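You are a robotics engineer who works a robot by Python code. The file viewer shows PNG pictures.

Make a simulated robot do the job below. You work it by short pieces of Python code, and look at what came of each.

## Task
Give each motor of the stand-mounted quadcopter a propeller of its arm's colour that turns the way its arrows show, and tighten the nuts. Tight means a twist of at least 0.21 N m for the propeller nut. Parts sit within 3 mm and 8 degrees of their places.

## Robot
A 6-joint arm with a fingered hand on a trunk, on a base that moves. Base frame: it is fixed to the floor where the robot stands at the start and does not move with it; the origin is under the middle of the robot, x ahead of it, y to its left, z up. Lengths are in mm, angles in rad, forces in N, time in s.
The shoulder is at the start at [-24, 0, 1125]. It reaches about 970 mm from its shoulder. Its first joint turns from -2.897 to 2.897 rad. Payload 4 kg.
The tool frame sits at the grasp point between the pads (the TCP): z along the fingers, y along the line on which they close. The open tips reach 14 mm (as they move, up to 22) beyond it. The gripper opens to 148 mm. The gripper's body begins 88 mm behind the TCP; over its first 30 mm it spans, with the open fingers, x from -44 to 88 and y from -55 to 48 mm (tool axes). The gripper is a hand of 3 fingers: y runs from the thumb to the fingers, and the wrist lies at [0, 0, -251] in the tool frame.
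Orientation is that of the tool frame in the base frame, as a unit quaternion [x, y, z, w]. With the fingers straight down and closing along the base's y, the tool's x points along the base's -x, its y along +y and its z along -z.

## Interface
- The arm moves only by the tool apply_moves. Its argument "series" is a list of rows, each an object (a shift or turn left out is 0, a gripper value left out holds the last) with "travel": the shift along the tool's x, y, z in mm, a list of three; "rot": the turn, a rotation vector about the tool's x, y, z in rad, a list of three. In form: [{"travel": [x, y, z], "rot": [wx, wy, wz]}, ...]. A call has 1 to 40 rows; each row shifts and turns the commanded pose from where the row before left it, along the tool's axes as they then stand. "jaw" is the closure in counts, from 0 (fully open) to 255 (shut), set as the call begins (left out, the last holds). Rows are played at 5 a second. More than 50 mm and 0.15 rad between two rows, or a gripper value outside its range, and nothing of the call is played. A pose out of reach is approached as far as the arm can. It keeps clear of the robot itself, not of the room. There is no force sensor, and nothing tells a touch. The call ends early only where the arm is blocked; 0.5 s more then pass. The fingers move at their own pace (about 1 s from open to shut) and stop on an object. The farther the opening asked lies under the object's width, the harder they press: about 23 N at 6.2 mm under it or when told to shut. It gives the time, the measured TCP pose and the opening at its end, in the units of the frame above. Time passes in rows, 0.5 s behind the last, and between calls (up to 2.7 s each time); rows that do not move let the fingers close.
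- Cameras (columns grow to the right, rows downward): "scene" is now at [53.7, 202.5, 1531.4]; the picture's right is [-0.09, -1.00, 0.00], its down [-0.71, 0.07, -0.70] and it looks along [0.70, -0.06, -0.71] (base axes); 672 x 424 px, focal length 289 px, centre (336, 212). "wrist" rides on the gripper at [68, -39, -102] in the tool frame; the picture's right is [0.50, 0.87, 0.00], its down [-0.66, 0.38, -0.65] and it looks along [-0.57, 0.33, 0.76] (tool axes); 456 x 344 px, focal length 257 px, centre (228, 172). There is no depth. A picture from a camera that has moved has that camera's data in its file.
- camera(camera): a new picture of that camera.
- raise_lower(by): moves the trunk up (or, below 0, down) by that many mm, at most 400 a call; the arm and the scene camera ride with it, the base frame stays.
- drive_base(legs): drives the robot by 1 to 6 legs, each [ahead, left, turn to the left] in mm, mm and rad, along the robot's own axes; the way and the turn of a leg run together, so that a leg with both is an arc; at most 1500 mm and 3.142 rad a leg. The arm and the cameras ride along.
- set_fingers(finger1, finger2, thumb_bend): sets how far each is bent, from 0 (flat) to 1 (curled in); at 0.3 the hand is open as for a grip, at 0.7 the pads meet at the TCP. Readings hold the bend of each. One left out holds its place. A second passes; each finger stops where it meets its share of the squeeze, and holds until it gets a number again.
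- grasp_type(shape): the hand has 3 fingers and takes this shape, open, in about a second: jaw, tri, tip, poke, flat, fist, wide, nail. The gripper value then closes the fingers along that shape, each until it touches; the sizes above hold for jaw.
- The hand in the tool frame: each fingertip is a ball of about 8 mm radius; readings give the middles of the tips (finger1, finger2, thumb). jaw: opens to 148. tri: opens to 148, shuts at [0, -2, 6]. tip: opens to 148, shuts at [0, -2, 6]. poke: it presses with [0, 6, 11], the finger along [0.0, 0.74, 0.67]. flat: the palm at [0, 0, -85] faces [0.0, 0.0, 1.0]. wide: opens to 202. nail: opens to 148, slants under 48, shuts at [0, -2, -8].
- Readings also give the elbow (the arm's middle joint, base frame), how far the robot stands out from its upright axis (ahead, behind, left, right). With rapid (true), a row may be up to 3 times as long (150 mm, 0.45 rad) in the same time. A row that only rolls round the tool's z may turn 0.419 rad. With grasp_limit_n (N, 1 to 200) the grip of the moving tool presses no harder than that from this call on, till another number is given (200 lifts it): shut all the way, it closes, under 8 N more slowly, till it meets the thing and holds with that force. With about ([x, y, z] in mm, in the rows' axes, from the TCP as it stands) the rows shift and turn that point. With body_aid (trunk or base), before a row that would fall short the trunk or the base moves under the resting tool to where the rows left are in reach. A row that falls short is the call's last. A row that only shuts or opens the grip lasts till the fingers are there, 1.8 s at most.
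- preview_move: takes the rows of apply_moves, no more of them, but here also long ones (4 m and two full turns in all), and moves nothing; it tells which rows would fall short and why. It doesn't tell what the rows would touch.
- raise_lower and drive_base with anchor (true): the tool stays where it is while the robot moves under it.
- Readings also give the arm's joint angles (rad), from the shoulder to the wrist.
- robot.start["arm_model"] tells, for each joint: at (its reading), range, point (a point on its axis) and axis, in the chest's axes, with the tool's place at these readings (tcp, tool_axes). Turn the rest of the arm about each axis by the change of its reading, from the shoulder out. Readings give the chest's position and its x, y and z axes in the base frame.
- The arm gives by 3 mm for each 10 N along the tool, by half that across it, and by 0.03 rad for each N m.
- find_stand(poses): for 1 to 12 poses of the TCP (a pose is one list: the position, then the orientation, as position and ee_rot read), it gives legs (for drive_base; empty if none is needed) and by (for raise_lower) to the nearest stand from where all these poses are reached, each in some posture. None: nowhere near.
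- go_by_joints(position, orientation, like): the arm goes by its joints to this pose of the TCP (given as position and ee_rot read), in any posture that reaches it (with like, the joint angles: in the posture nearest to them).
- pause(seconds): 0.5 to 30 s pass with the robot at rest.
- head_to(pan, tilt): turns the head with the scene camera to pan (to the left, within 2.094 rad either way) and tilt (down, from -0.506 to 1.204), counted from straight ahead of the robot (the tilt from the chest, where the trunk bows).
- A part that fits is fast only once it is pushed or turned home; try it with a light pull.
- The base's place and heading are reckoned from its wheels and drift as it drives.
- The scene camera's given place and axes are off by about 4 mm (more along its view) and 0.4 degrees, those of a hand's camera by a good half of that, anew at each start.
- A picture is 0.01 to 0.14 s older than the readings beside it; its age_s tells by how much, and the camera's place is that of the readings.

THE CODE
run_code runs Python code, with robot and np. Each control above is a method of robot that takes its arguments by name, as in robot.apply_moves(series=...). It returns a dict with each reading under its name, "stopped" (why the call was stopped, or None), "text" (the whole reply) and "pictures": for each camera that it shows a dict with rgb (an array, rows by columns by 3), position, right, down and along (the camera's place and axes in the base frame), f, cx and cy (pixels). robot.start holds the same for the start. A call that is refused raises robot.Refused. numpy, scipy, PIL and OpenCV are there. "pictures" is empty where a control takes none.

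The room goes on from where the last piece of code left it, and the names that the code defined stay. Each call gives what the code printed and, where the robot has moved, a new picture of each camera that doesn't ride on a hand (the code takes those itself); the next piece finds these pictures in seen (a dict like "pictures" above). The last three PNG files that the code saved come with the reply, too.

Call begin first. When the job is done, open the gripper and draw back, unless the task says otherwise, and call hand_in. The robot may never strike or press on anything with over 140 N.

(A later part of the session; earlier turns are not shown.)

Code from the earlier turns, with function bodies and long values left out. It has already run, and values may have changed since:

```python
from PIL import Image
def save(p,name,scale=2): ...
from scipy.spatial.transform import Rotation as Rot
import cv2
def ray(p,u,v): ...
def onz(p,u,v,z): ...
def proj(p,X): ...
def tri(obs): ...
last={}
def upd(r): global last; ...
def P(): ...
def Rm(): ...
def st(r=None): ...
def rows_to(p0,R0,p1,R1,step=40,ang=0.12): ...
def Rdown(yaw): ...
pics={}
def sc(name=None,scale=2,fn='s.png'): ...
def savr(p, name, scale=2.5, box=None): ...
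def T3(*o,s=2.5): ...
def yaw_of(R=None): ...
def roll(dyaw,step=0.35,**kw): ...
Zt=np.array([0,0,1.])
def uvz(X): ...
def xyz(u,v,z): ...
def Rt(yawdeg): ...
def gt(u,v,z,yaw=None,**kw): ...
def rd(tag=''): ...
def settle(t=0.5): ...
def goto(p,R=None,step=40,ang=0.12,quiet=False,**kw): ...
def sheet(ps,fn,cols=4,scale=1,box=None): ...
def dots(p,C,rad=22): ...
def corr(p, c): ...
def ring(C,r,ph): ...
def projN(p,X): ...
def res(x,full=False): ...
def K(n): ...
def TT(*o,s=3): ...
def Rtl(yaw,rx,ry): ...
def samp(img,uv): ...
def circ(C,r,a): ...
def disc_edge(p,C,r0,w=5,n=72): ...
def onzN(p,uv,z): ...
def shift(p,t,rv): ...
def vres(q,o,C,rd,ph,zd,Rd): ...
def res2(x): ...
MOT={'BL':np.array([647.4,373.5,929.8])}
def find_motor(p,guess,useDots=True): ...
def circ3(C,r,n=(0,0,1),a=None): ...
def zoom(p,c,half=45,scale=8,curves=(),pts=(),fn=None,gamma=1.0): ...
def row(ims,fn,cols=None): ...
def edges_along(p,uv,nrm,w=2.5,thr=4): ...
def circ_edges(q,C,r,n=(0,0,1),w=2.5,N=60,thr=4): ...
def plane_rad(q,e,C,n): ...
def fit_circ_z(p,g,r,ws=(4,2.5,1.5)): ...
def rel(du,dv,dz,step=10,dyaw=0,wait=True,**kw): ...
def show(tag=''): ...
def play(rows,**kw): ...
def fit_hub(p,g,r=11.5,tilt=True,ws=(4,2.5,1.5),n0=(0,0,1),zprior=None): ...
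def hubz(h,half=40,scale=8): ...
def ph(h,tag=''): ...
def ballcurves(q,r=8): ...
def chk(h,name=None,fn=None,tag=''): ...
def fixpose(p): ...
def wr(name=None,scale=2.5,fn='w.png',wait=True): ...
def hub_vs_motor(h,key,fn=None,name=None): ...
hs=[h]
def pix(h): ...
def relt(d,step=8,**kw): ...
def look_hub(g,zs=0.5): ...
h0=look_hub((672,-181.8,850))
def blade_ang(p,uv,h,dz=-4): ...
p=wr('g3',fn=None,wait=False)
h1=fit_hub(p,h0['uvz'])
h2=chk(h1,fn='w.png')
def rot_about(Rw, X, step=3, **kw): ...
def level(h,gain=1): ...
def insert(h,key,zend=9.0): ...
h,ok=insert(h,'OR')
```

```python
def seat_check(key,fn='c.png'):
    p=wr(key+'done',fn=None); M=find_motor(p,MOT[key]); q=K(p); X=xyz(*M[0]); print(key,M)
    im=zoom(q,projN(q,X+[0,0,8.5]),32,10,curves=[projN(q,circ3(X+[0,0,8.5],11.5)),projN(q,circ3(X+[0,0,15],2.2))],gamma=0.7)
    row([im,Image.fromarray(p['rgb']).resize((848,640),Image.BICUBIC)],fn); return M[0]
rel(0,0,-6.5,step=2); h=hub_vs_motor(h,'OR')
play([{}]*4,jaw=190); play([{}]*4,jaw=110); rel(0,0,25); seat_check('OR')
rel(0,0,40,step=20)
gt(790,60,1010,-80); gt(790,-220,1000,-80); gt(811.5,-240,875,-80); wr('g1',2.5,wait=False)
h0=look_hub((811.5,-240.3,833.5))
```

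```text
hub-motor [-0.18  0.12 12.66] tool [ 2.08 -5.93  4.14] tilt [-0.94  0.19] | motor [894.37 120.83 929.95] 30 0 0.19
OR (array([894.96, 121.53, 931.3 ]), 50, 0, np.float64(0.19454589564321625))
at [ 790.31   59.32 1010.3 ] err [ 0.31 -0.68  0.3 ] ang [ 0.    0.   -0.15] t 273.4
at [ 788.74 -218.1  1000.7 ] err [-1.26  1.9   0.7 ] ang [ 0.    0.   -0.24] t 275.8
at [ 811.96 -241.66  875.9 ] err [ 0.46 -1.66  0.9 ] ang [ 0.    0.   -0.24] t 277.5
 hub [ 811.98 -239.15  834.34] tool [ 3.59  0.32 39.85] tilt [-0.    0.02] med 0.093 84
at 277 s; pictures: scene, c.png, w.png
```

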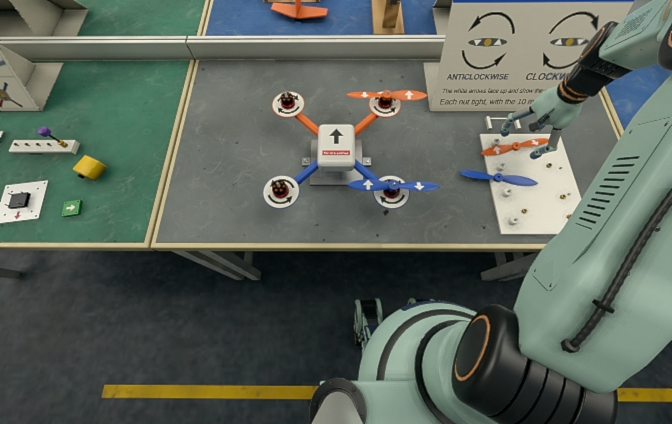

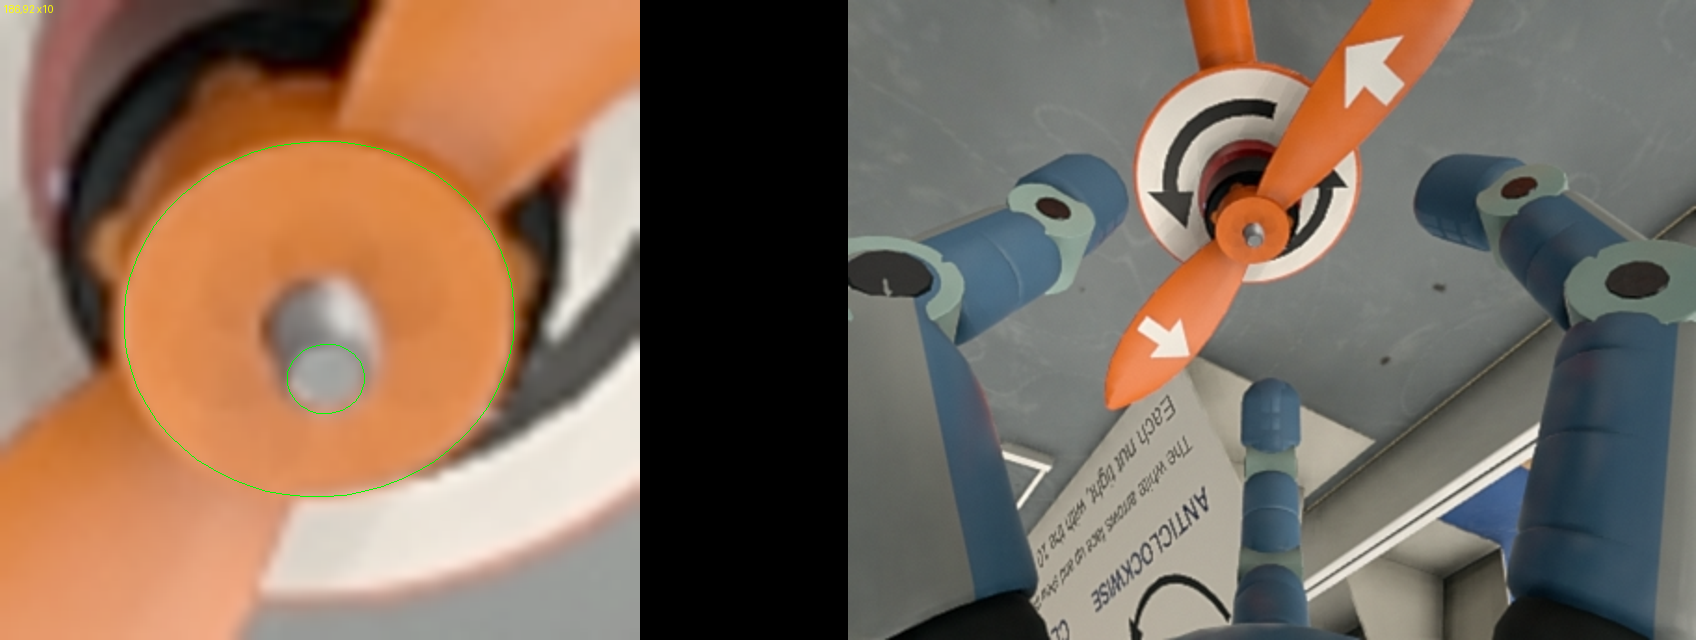

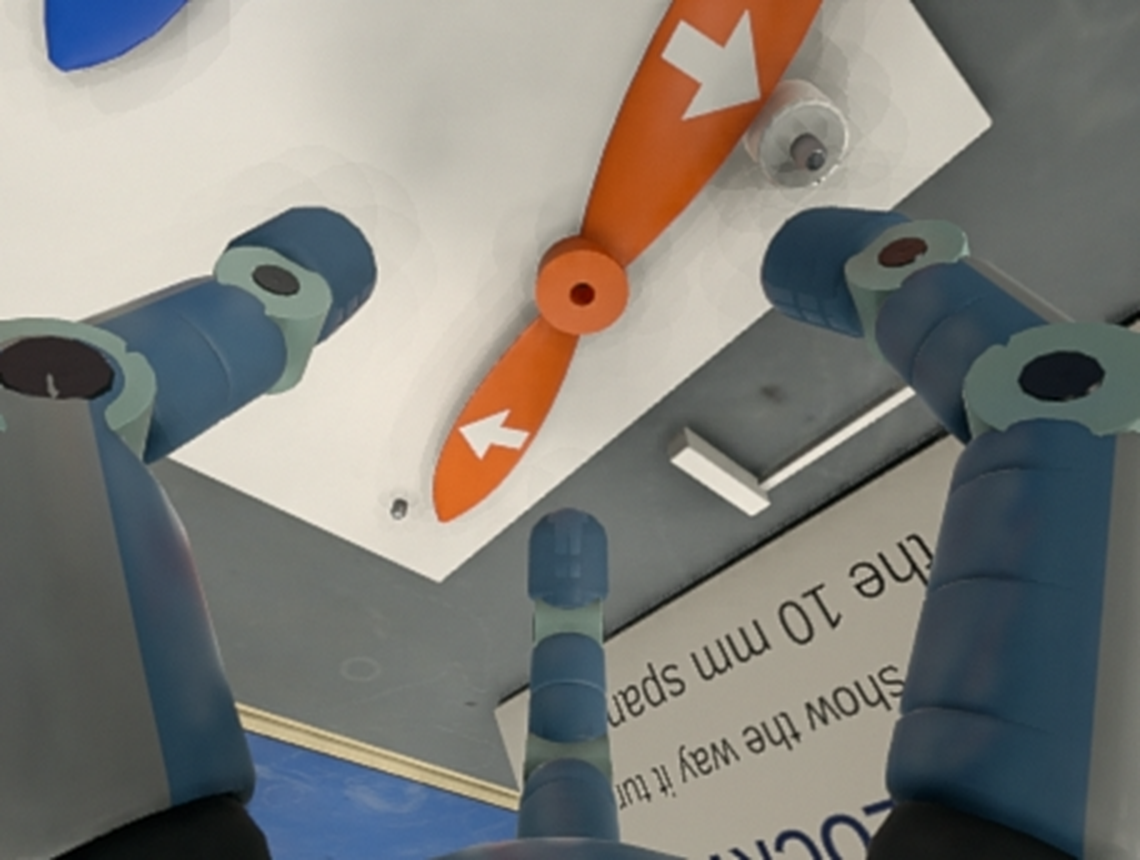

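```python
q=K('g1'); X=onz(q,813/2.5,159/2.5,850.5); print('peg',uvz(X),q['R'].T@(X-h0['C']))
print(blade_ang('g1',(444/2.5,521/2.5),h0))
play([{}]*4,jaw=162)
HG=np.array([0,-2.5,6.0])
relt(h0['tool']-HG-[0,0,12],dyaw=-2); h0=look_hub((811.5,-240.3,834)); pa=pics['g2']; show()
relt(h0['tool']-HG-[0,0,2],step=3); h0=look_hub((811.5,-240.3,834)); pb=pics['g2']; show()
relt(h0['tool']-HG,step=1); h0=look_hub((811.5,-240.3,834)); pc=pics['g2']; show()
sheet([pa,pb,pc],'c.png',3,3,box=(128,85,328,245))
def fdiff(a,b,box):
    x0,y0,x1,y1=box
    A=cv2.cvtColor(a['rgb'],cv2.COLOR_RGB2GRAY).astype(np.float32)[y0:y1,x0:x1]; B=cv2.cvtColor(b['rgb'],cv2.COLOR_RGB2GRAY).astype(np.float32)[y0:y1,x0:x1]
    Wm=np.eye(2,3,dtype=np.float32)
    try: cc,Wm=cv2.findTransformECC(A,B,Wm,cv2.MOTION_TRANSLATION,(3,60,1e-5),None,3)
    except Exception as e: return None
    return Wm[:,2].round(2),round(cc,3)
save(pc,'w.png',2.5)
```

```text
peg [ 820.64 -182.88  850.5 ] [ 53.88  18.28 -16.28]
(np.float64(-2.797450667158958), np.float64(99.77567551836918))
 hub [ 812.14 -238.59  834.27] tool [-1.04 -1.66 18.25] tilt [0.01 0.02] med 0.117 84
 TCP [ 813.15 -237.22  852.3 ] yaw -81.9 tilt uv [0. 0.] open 53.8 tips [[30.4, 17.6, 5.1], [-30.7, 17.9, 5.9], [-0.7, -34.8, 5.5]] t 280.6
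 hub [ 812.32 -239.34  835.48] tool [ 0.31 -2.61  7.95] tilt [0.01 0.03] med 0.093 83
 TCP [ 814.21 -237.5   842.9 ] yaw -81.9 tilt uv [0. 0.] open 53.8 tips [[30.4, 17.6, 5.1], [-30.7, 17.9, 5.9], [-0.7, -34.8, 5.5]] t 282.1
 hub [ 811.83 -239.65  834.82] tool [ 0.38 -2.73  6.44] tilt [0.   0.02] med 0.082 84
 TCP [ 813.46 -238.75  841.5 ] yaw -81.9 tilt uv [-0.01 -0.16] open 53.8 tips [[30.4, 17.6, 5.1], [-30.7, 17.9, 5.9], [-0.7, -34.8, 5.5]] t 283.1
at 283 s; pictures: scene, c.png, w.png
```

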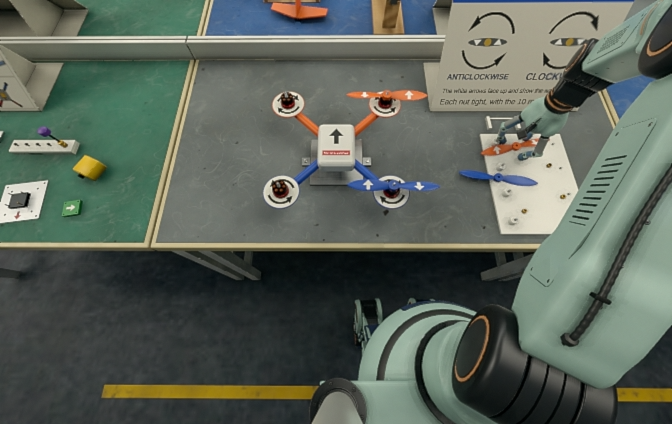

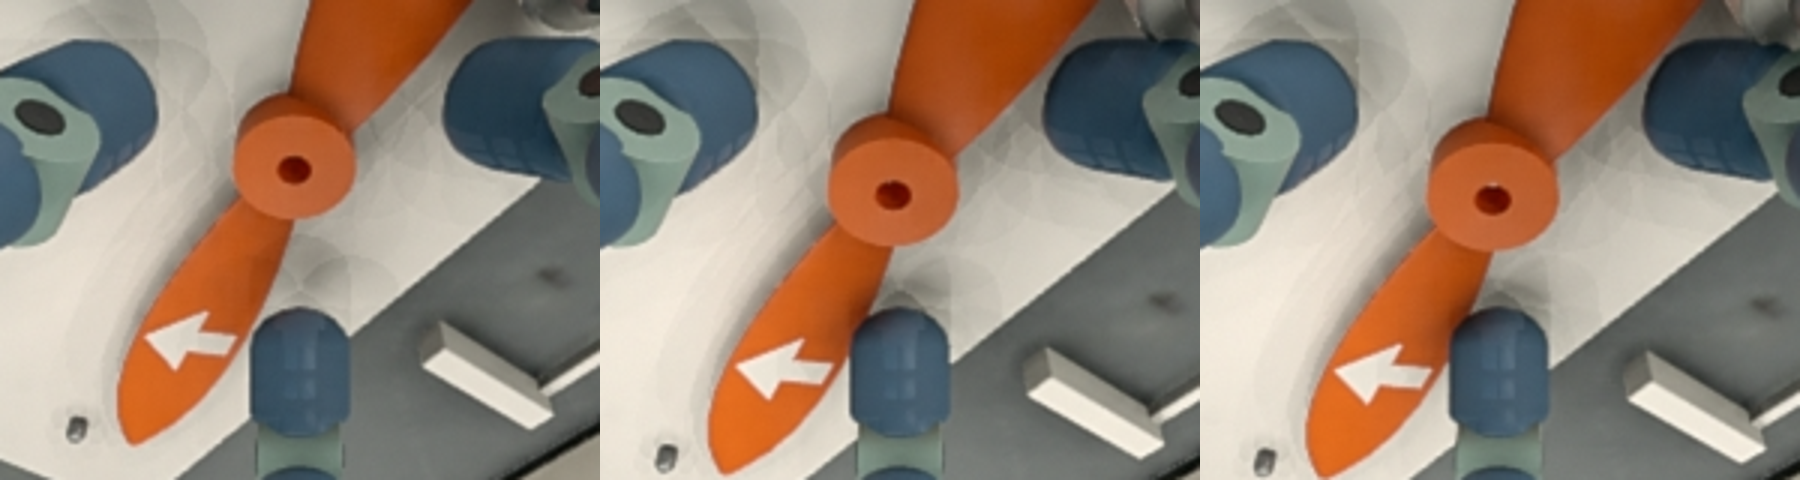

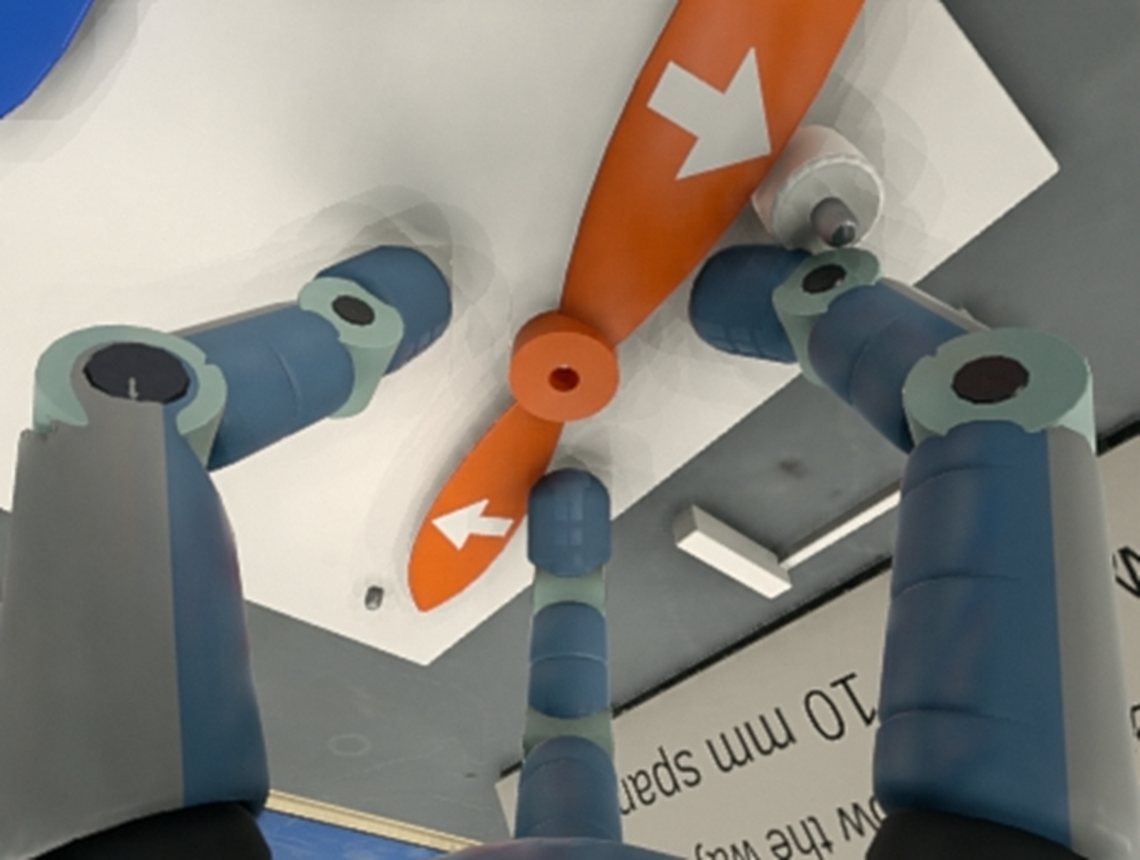

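```python
rel(0,0,-0.9); h0=look_hub((811.5,-240.3,834.8)); show()
play([{}]*6,jaw=255,grasp_limit_n=5); settle(1); show(); p=wr('g3',fn=None,wait=False); h1=fit_hub(p,h0['uvz']); ph(h1)
rel(0,0,4,step=2); show(); h2=chk(h1,fn='w.png')
row([hubz(h1,50),hubz(h2,50)],'c.png')
```

```text
hub [ 811.77 -239.58  834.83] tool [ 0.54 -2.88  6.23] tilt [0.01 0.02] med 0.103 83
 TCP [ 813.63 -238.9   841.4 ] yaw -81.9 tilt uv [ 0.08 -0.09] open 55.7 tips [[30.4, 17.6, 5.1], [-30.2, 17.2, 5.8], [0.4, -35.2, 5.3]] t 284.1
 TCP [ 813.98 -238.37  839.3 ] yaw -81.9 tilt uv [-0.09 -0.08] open 26.5 tips [[16.9, 10.6, 4.3], [-14.8, 9.8, 4.3], [0.0, -19.4, 5.0]] t 287.0
 hub [ 812.45 -239.87  833.75] tool [-1.57 -2.83  6.01] tilt [2.42 5.85] med 0.094 82
 TCP [ 814.76 -237.75  843.9 ] yaw -81.9 tilt uv [0. 0.] open 26.3 tips [[15.2, 9.3, 4.2], [-14.5, 9.1, 4.6], [0.0, -18.5, 5.0]] t 288.4
 hub [ 812.48 -239.72  838.47] tool [-0.7  -3.02  5.39] tilt [5.25 7.3 ] med 0.077 79
at 288 s; pictures: scene, w.png, c.png
```

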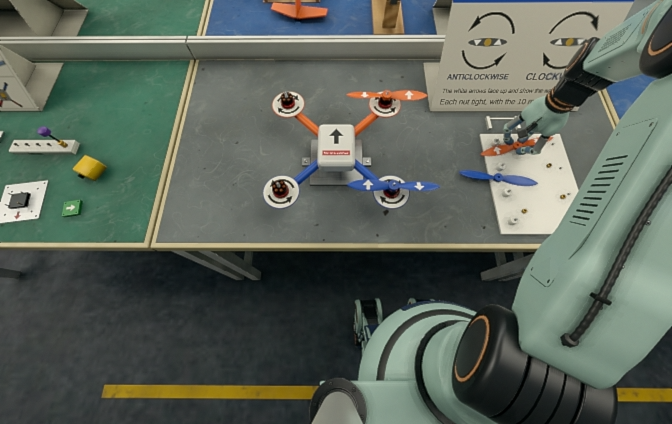

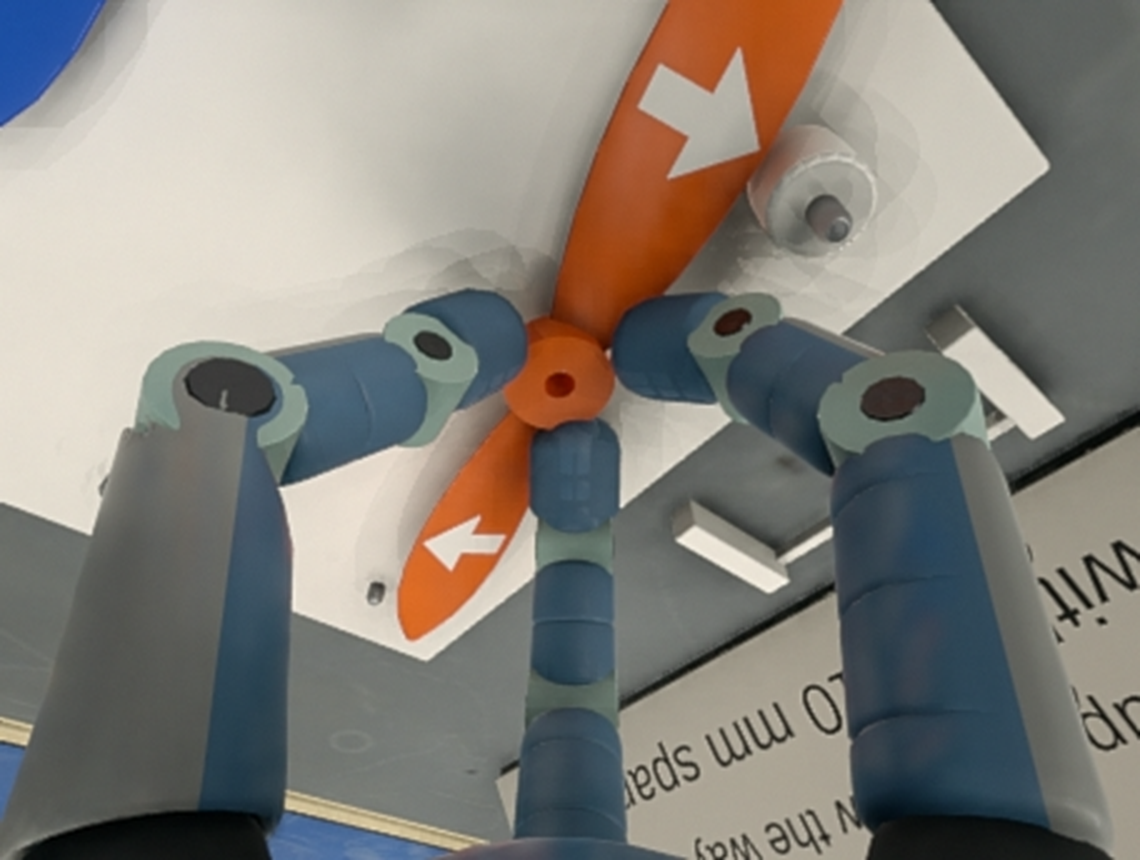

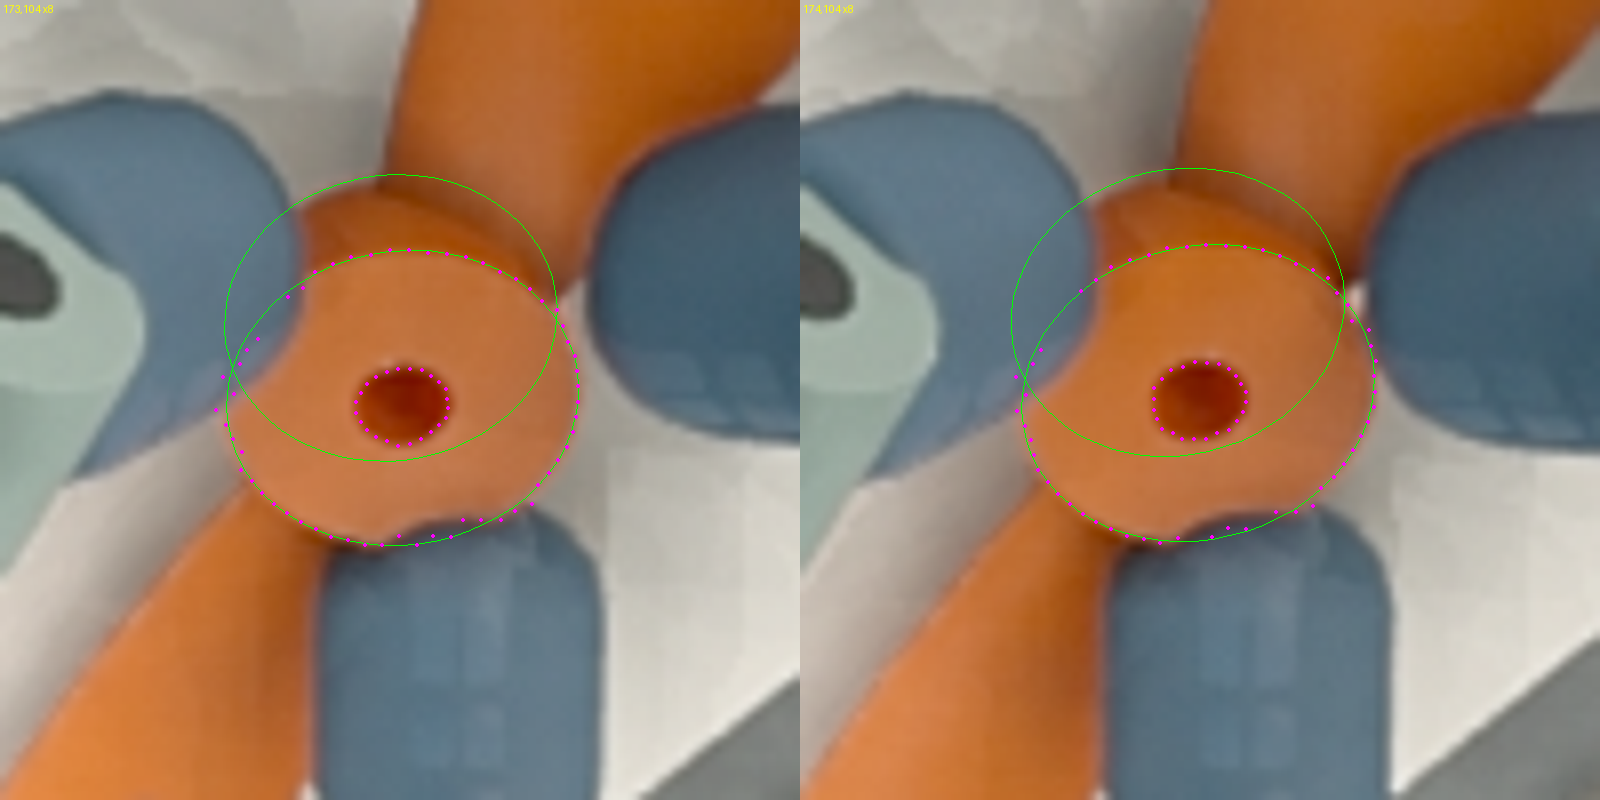

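```python
rel(0,0,6,step=2); show(); h3=chk(h2)
rel(0,0,8,step=2); show(); h4=chk(h3); settle(3); h5=chk(h4,fn='w.png'); show()
row([hubz(h3,50),hubz(h5,50)],'c.png')
```

```text
TCP [ 814.   -238.27  849.  ] yaw -81.9 tilt uv [-0.08  0.09] open 24.3 tips [[13.8, 8.6, 4.0], [-14.8, 9.1, 5.0], [0.0, -18.5, 5.0]] t 289.9
 hub [ 814.99 -241.12  841.77] tool [-1.7  -1.74  7.83] tilt [ 8.13 12.99] med 0.121 75
 TCP [ 812.9  -237.36  856.3 ] yaw -81.9 tilt uv [-0.09 -0.08] open 22.9 tips [[14.7, 10.1, 4.4], [-14.8, 9.1, 5.0], [0.8, -16.6, 4.6]] t 291.4
 hub [ 811.58 -239.34  850.4 ] tool [-0.12 -2.17  7.01] tilt [12.27 16.7 ] med 0.135 81
 hub [ 812.26 -239.82  849.77] tool [-0.64 -1.65  7.74] tilt [ 9.08 16.56] med 0.122 78
 TCP [ 812.9  -237.36  856.3 ] yaw -81.9 tilt uv [-0.09 -0.08] open 23.6 tips [[14.3, 10.6, 3.6], [-14.3, 9.6, 3.8], [0.8, -16.6, 4.6]] t 294.4
at 294 s; pictures: scene, w.png, c.png
```

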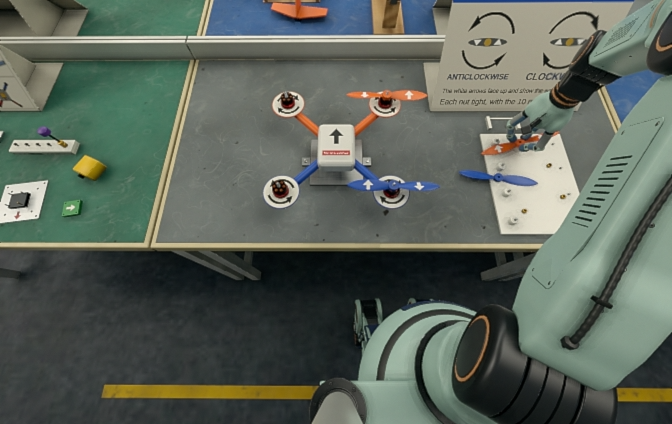

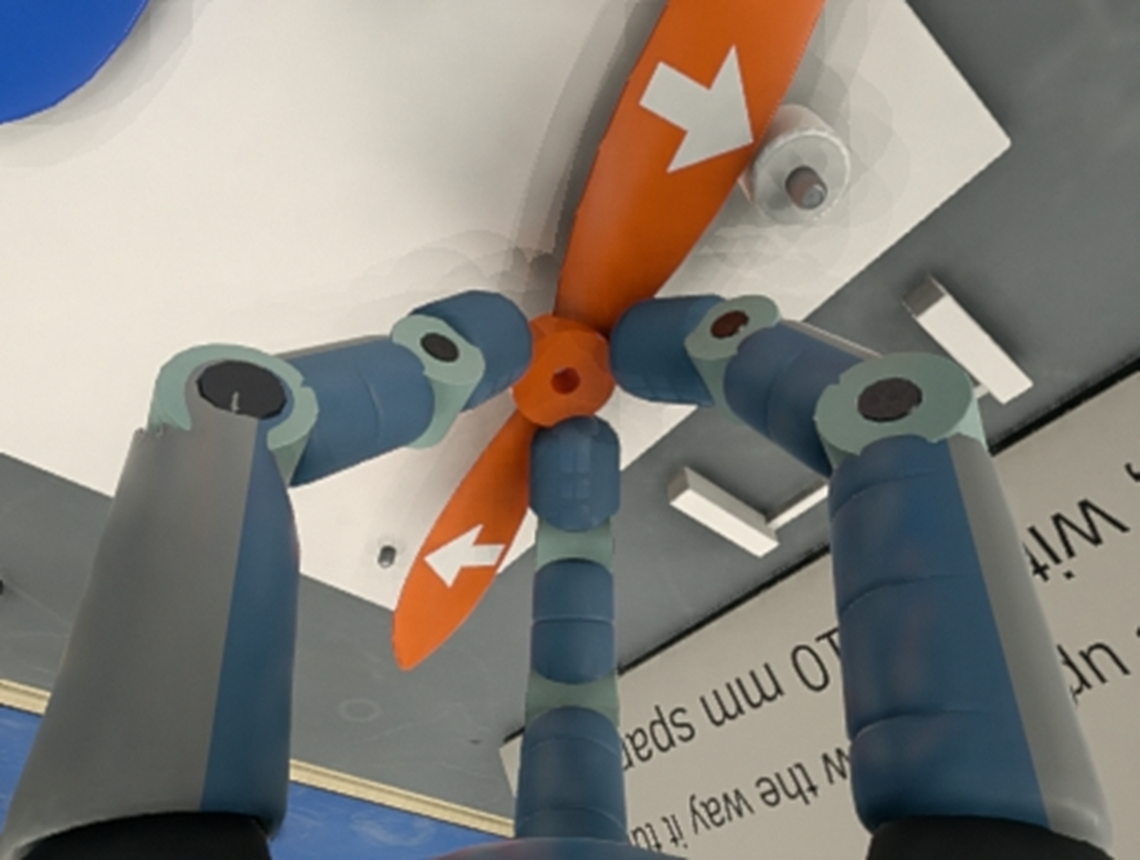

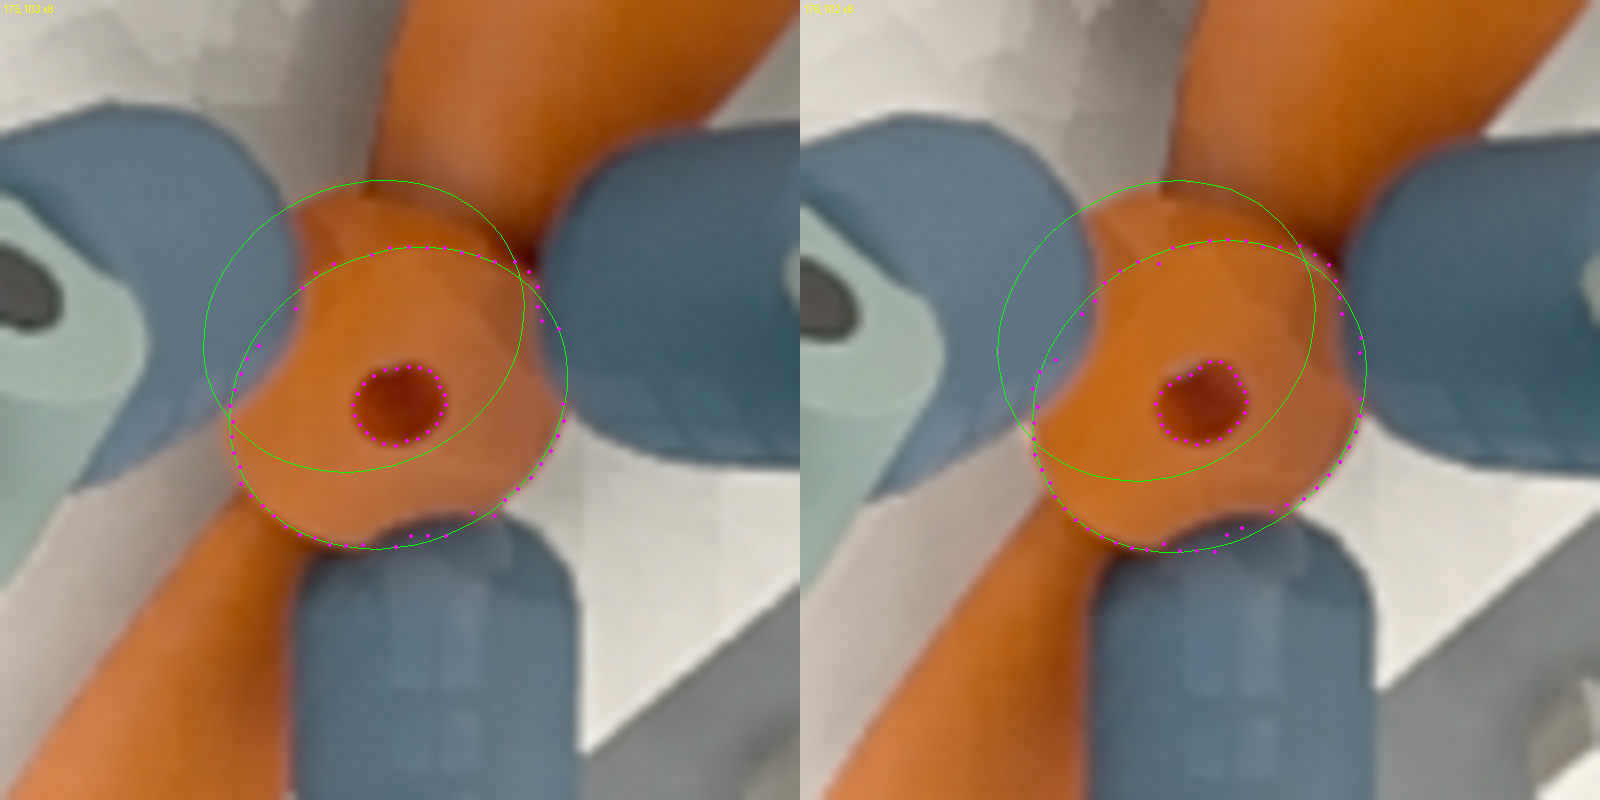

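```python
rel(0,0,-16.5,step=2); h=chk(h3); show()
play([{}]*4,jaw=200); play([{}]*4,jaw=165); rel(0,0,6); h0=look_hub((812,-239.6,834.5)); show(); save(pics['g2'],'w.png',2.5)
```

```text
hub [ 813.18 -240.04  835.78] tool [-1.08 -2.43  5.87] tilt [9.78 6.83] med 0.116 80
 TCP [ 814.92 -238.31  840.9 ] yaw -81.9 tilt uv [0. 0.] open 24.6 tips [[15.4, 9.9, 4.0], [-14.0, 10.4, 3.9], [0.0, -18.6, 5.1]] t 297.2
 hub [ 810.79 -240.15  836.01] tool [-1.53 -4.21 12.27] tilt [0.01 0.03] med 0.102 83
 TCP [ 814.45 -237.36  847.  ] yaw -81.9 tilt uv [0. 0.] open 52.6 tips [[28.5, 17.1, 5.9], [-30.1, 17.1, 5.9], [0.1, -34.7, 6.7]] t 301.6
at 302 s; pictures: scene, w.png
```

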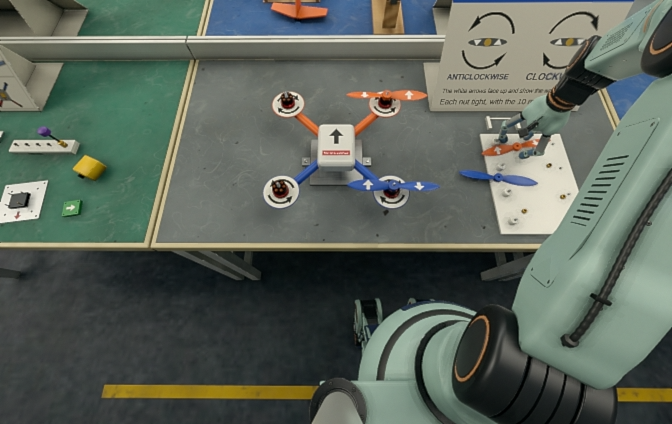

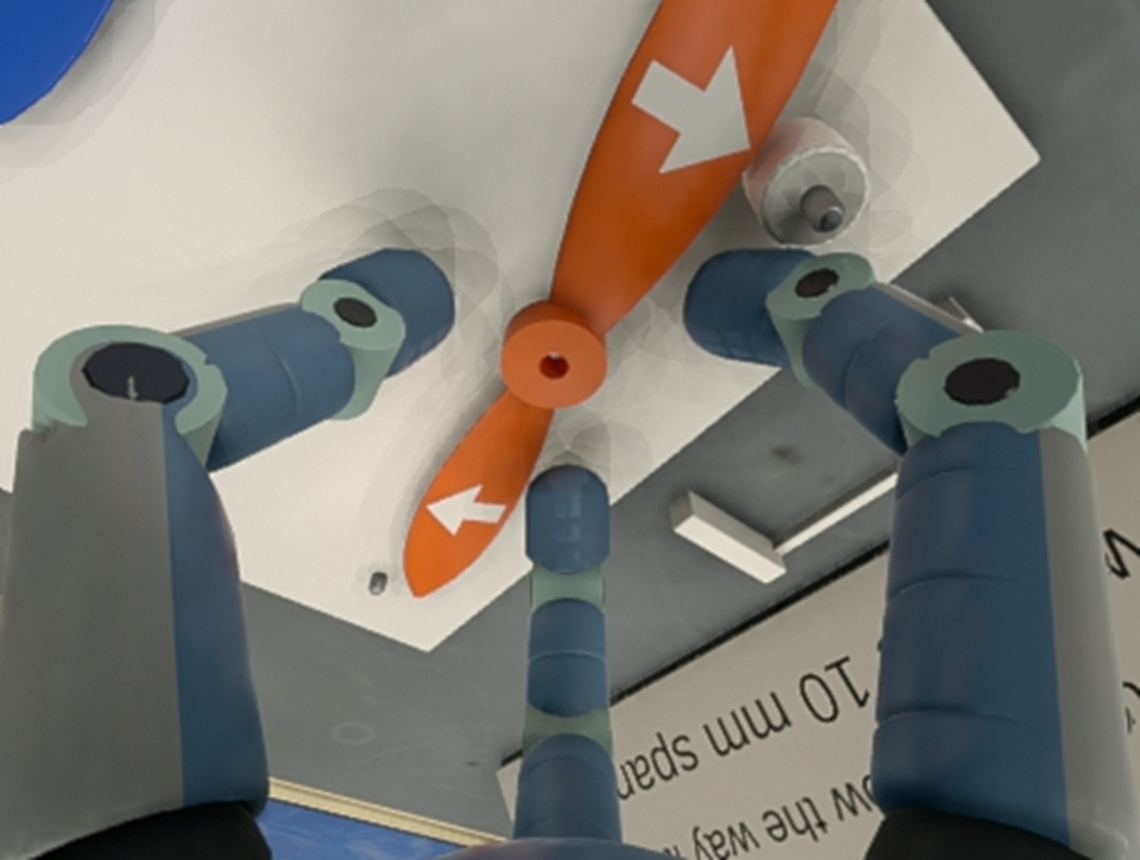

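```python
h0=look_hub((811,-240,834.8),zs=0.3)
HG=np.array([0,-2.8,6.9])
relt(h0['tool']-HG-[0,0,2],dyaw=-7); h0=look_hub((811,-240,834.8),zs=0.3); show()
t0=np.array(last['fingertips'])
for i in range(8):
    rel(0,0,-0.5); h0=look_hub((811,-240,834.8),zs=3); print(pix(h0),np.array(last['fingertips'])-t0)
    if np.abs(np.array(last['fingertips'])-t0).max()>0.01: break
```

```text
hub [ 810.84 -240.19  835.88] tool [-1.58 -4.16 12.4 ] tilt [0.01 0.03] med 0.093 83
 hub [ 810.82 -239.97  834.11] tool [-0.38 -3.11  8.74] tilt [0.   0.02] med 0.095 84
 TCP [ 812.89 -238.18  843.9 ] yaw -88.8 tilt uv [-0.18 -0.14] open 52.6 tips [[28.5, 17.1, 5.9], [-30.1, 17.1, 5.9], [0.1, -34.7, 6.7]] t 303.0
 hub [ 810.84 -239.97  834.08] tool [-0.39 -3.11  8.77] tilt [0.   0.02] med 0.085 83
[224.21 149.77] [[0. 0. 0.]
 [0. 0. 0.]
 [0. 0. 0.]]
 hub [ 811.29 -241.5   834.45] tool [-1.04 -2.81  8.39] tilt [0.02 0.01] med 0.078 83
[224.09 151.3 ] [[0. 0. 0.]
 [0. 0. 0.]
 [0. 0. 0.]]
 hub [ 811.37 -241.46  834.49] tool [-1.01 -2.8   8.32] tilt [0.01 0.01] med 0.084 83
[224.13 151.33] [[ 0.   0.   0. ]
 [ 0.  -0.4  0. ]
 [ 0.   0.   0. ]]
at 305 s; pictures: scene
```

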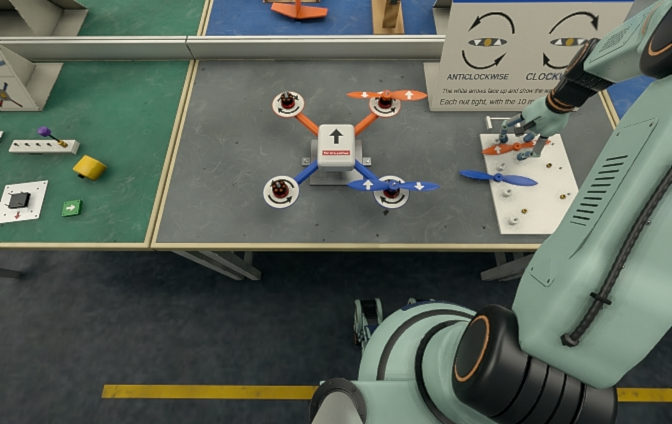

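```python
t0=np.array(last['fingertips'])
for i in range(4):
    rel(0,0,-0.6); h0=look_hub((811,-240,834.6),zs=3); print(pix(h0),(np.array(last['fingertips'])-t0).ravel())
    if h0['tool'][2]<7.3: break
play([{}]*6,jaw=255,grasp_limit_n=6); settle(1); show(); p=wr('g3',fn=None,wait=False); h1=fit_hub(p,h0['uvz']); ph(h1)
rel(0,0,4,step=2); show(); h2=chk(h1,fn='w.png')
row([hubz(h1,50),hubz(h2,50)],'c.png')
```

```text
hub [ 810.44 -241.27  833.75] tool [-1.39 -3.67  7.87] tilt [ 0.02 -0.  ] med 0.080 82
[222.32 151.69] [0.  0.  0.  1.4 0.8 0.5 0.  0.  0. ]
 hub [ 809.63 -240.97  835.99] tool [-0.02 -5.05  6.63] tilt [0.01 0.04] med 0.097 83
[221.26 150.16] [0.  0.  0.  1.4 0.8 0.5 0.  0.  0. ]
 TCP [ 812.25 -240.6   841.1 ] yaw -88.8 tilt uv [-0.18 -0.14] open 18.6 tips [[10.6, 6.3, 5.1], [-10.4, 7.0, 5.2], [0.1, -21.6, 5.7]] t 311.1
 hub [ 808.48 -243.26  832.85] tool [-2.42 -6.18  9.63] tilt [1.26 6.09] med 0.080 67
 TCP [ 812.69 -241.65  844.  ] yaw -88.8 tilt uv [-0.18 -0.14] open 19.0 tips [[10.6, 6.3, 5.1], [-10.6, 6.0, 5.9], [0.1, -21.6, 5.7]] t 312.2
 hub [ 807.3  -242.55  837.23] tool [-0.73 -7.3   6.77] tilt [0.   4.25] med 0.108 65
at 312 s; pictures: scene, w.png, c.png
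```

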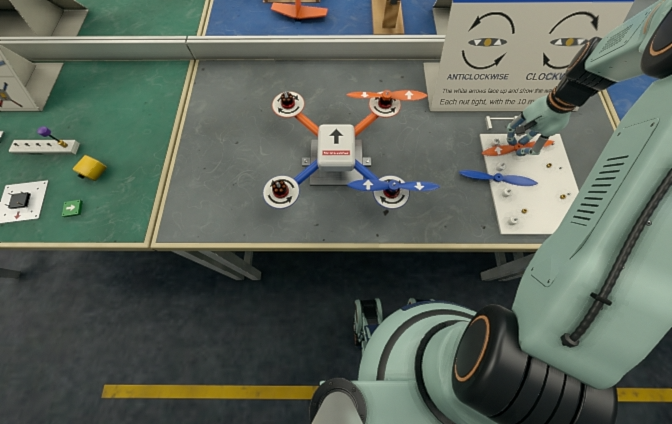

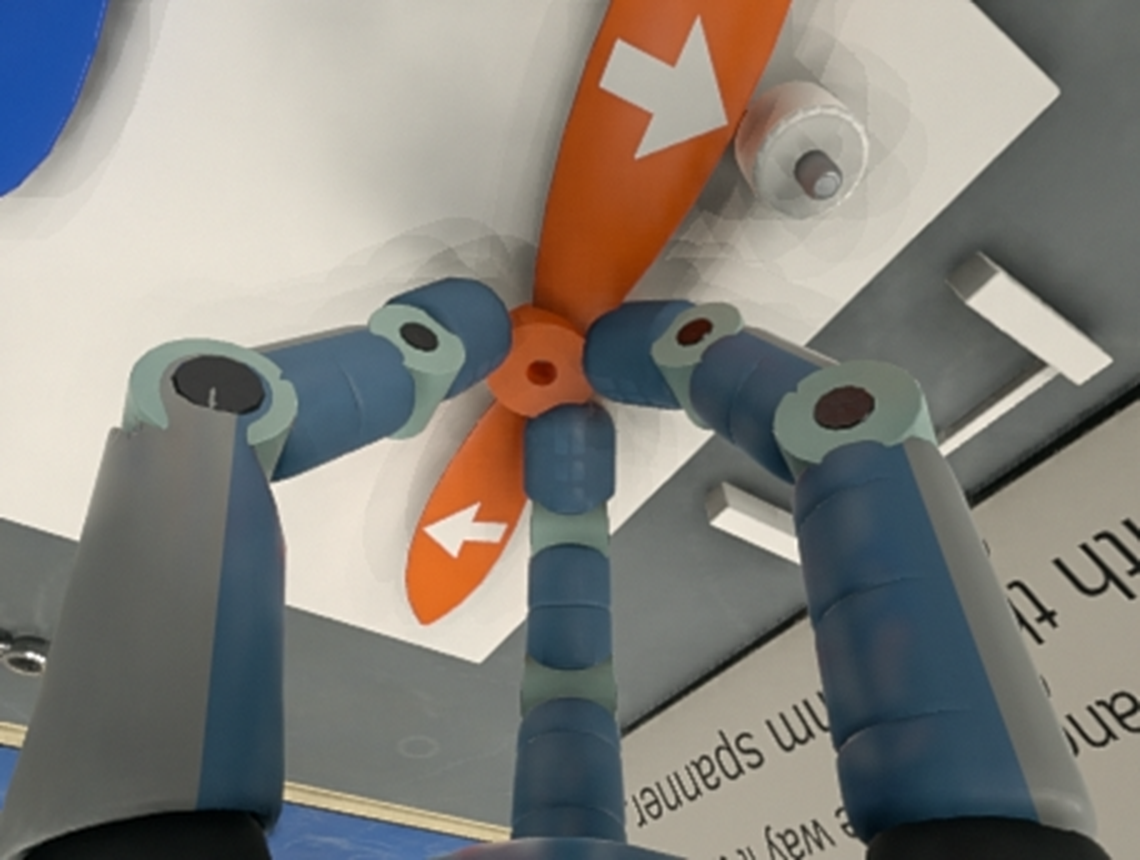

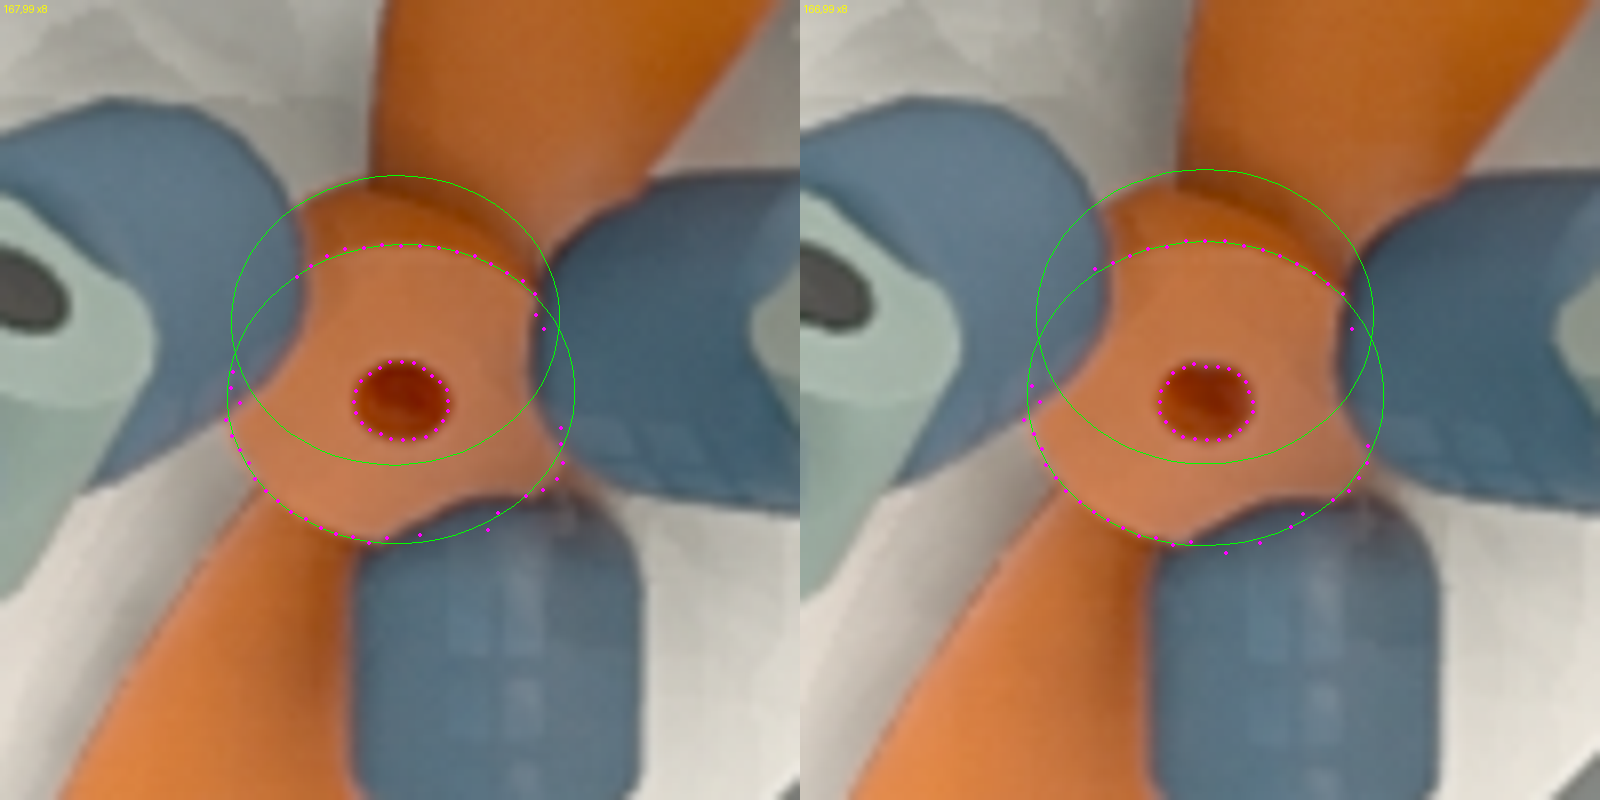

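```python
rel(0,0,6,step=2); h3=chk(h2); print(pix(h3))
rel(0,0,10,step=2); h4=chk(h3); print(pix(h4)); settle(4); h5=chk(h4,fn='w.png'); print(pix(h5)); show()
```

```text
hub [ 807.14 -242.19  843.35] tool [-0.92 -7.21  7.18] tilt [0.16 5.79] med 0.094 64
[216.79 149.08]
 hub [ 807.9  -242.8   853.43] tool [-1.54 -6.9   8.19] tilt [1.12 7.15] med 0.079 63
[216.8  149.01]
 hub [ 807.96 -242.84  853.07] tool [-1.57 -6.85  8.57] tilt [2.38 7.86] med 0.072 63
[216.88 148.68]
 TCP [ 813.88 -240.31  862.  ] yaw -88.8 tilt uv [-0.18 -0.14] open 18.2 tips [[11.4, 6.0, 5.8], [-10.6, 6.0, 5.9], [0.1, -21.6, 5.7]] t 319.4
at 319 s; pictures: scene, w.png
```

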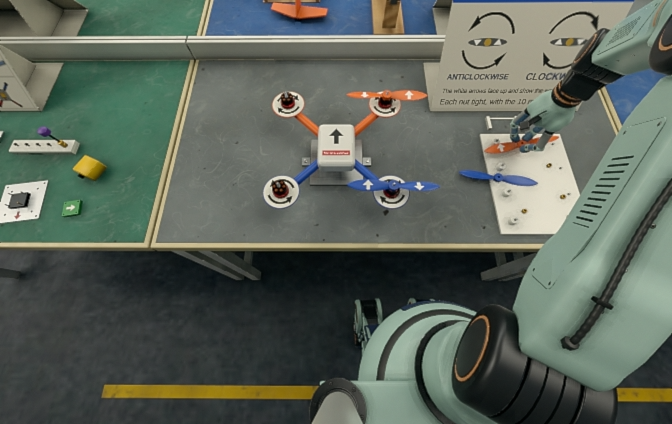

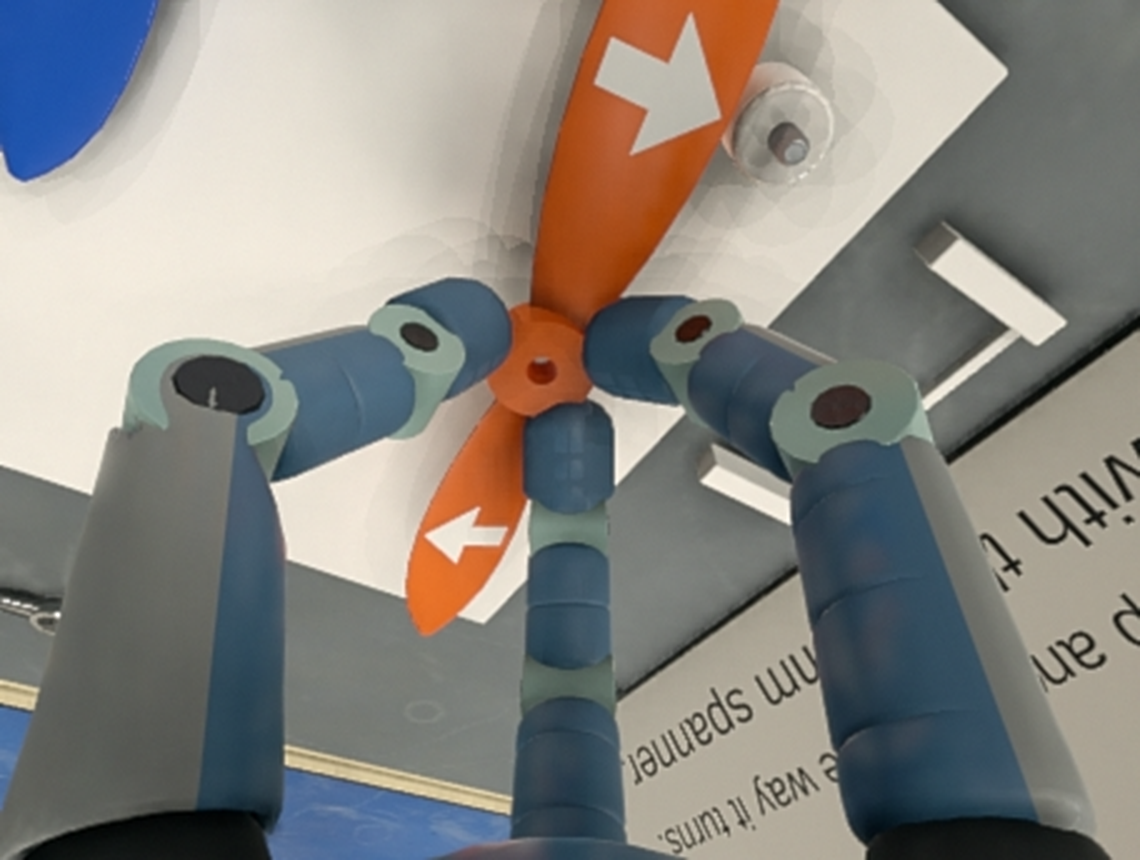

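```python
rel(0,0,16,step=8); level(h5); h=chk(h5)
PEG4=np.array([820.6,-182.9,850])
d=PEG4+[0,0,16]-h['uvz']; rel(*d,step=15); h=chk(h,fn='w1.png'); show()
q=h['q']; i1=zoom(q,pix(h),50,8,curves=[projN(q,circ3(xyz(*PEG4)-[0,0,8.5],10.5)),projN(q,circ3(xyz(*PEG4)-[0,0,24],10.5))],gamma=0.7,fn='c.png')
```

```text
hub [ 807.58 -244.63  865.06] tool [-3.35 -5.77 11.08] tilt [2.19 4.06] med 0.080 68
 hub [ 820.84 -179.99  868.55] tool [-2.06 -6.39  9.09] tilt [0.15 1.19] med 0.100 67
 TCP [ 825.52 -178.63  878.8 ] yaw -89.0 tilt uv [2.43 8.01] open 18.8 tips [[11.4, 6.0, 5.8], [-10.8, 7.4, 5.7], [0.1, -22.1, 6.6]] t 324.1
at 324 s; pictures: scene, w1.png, c.png
```

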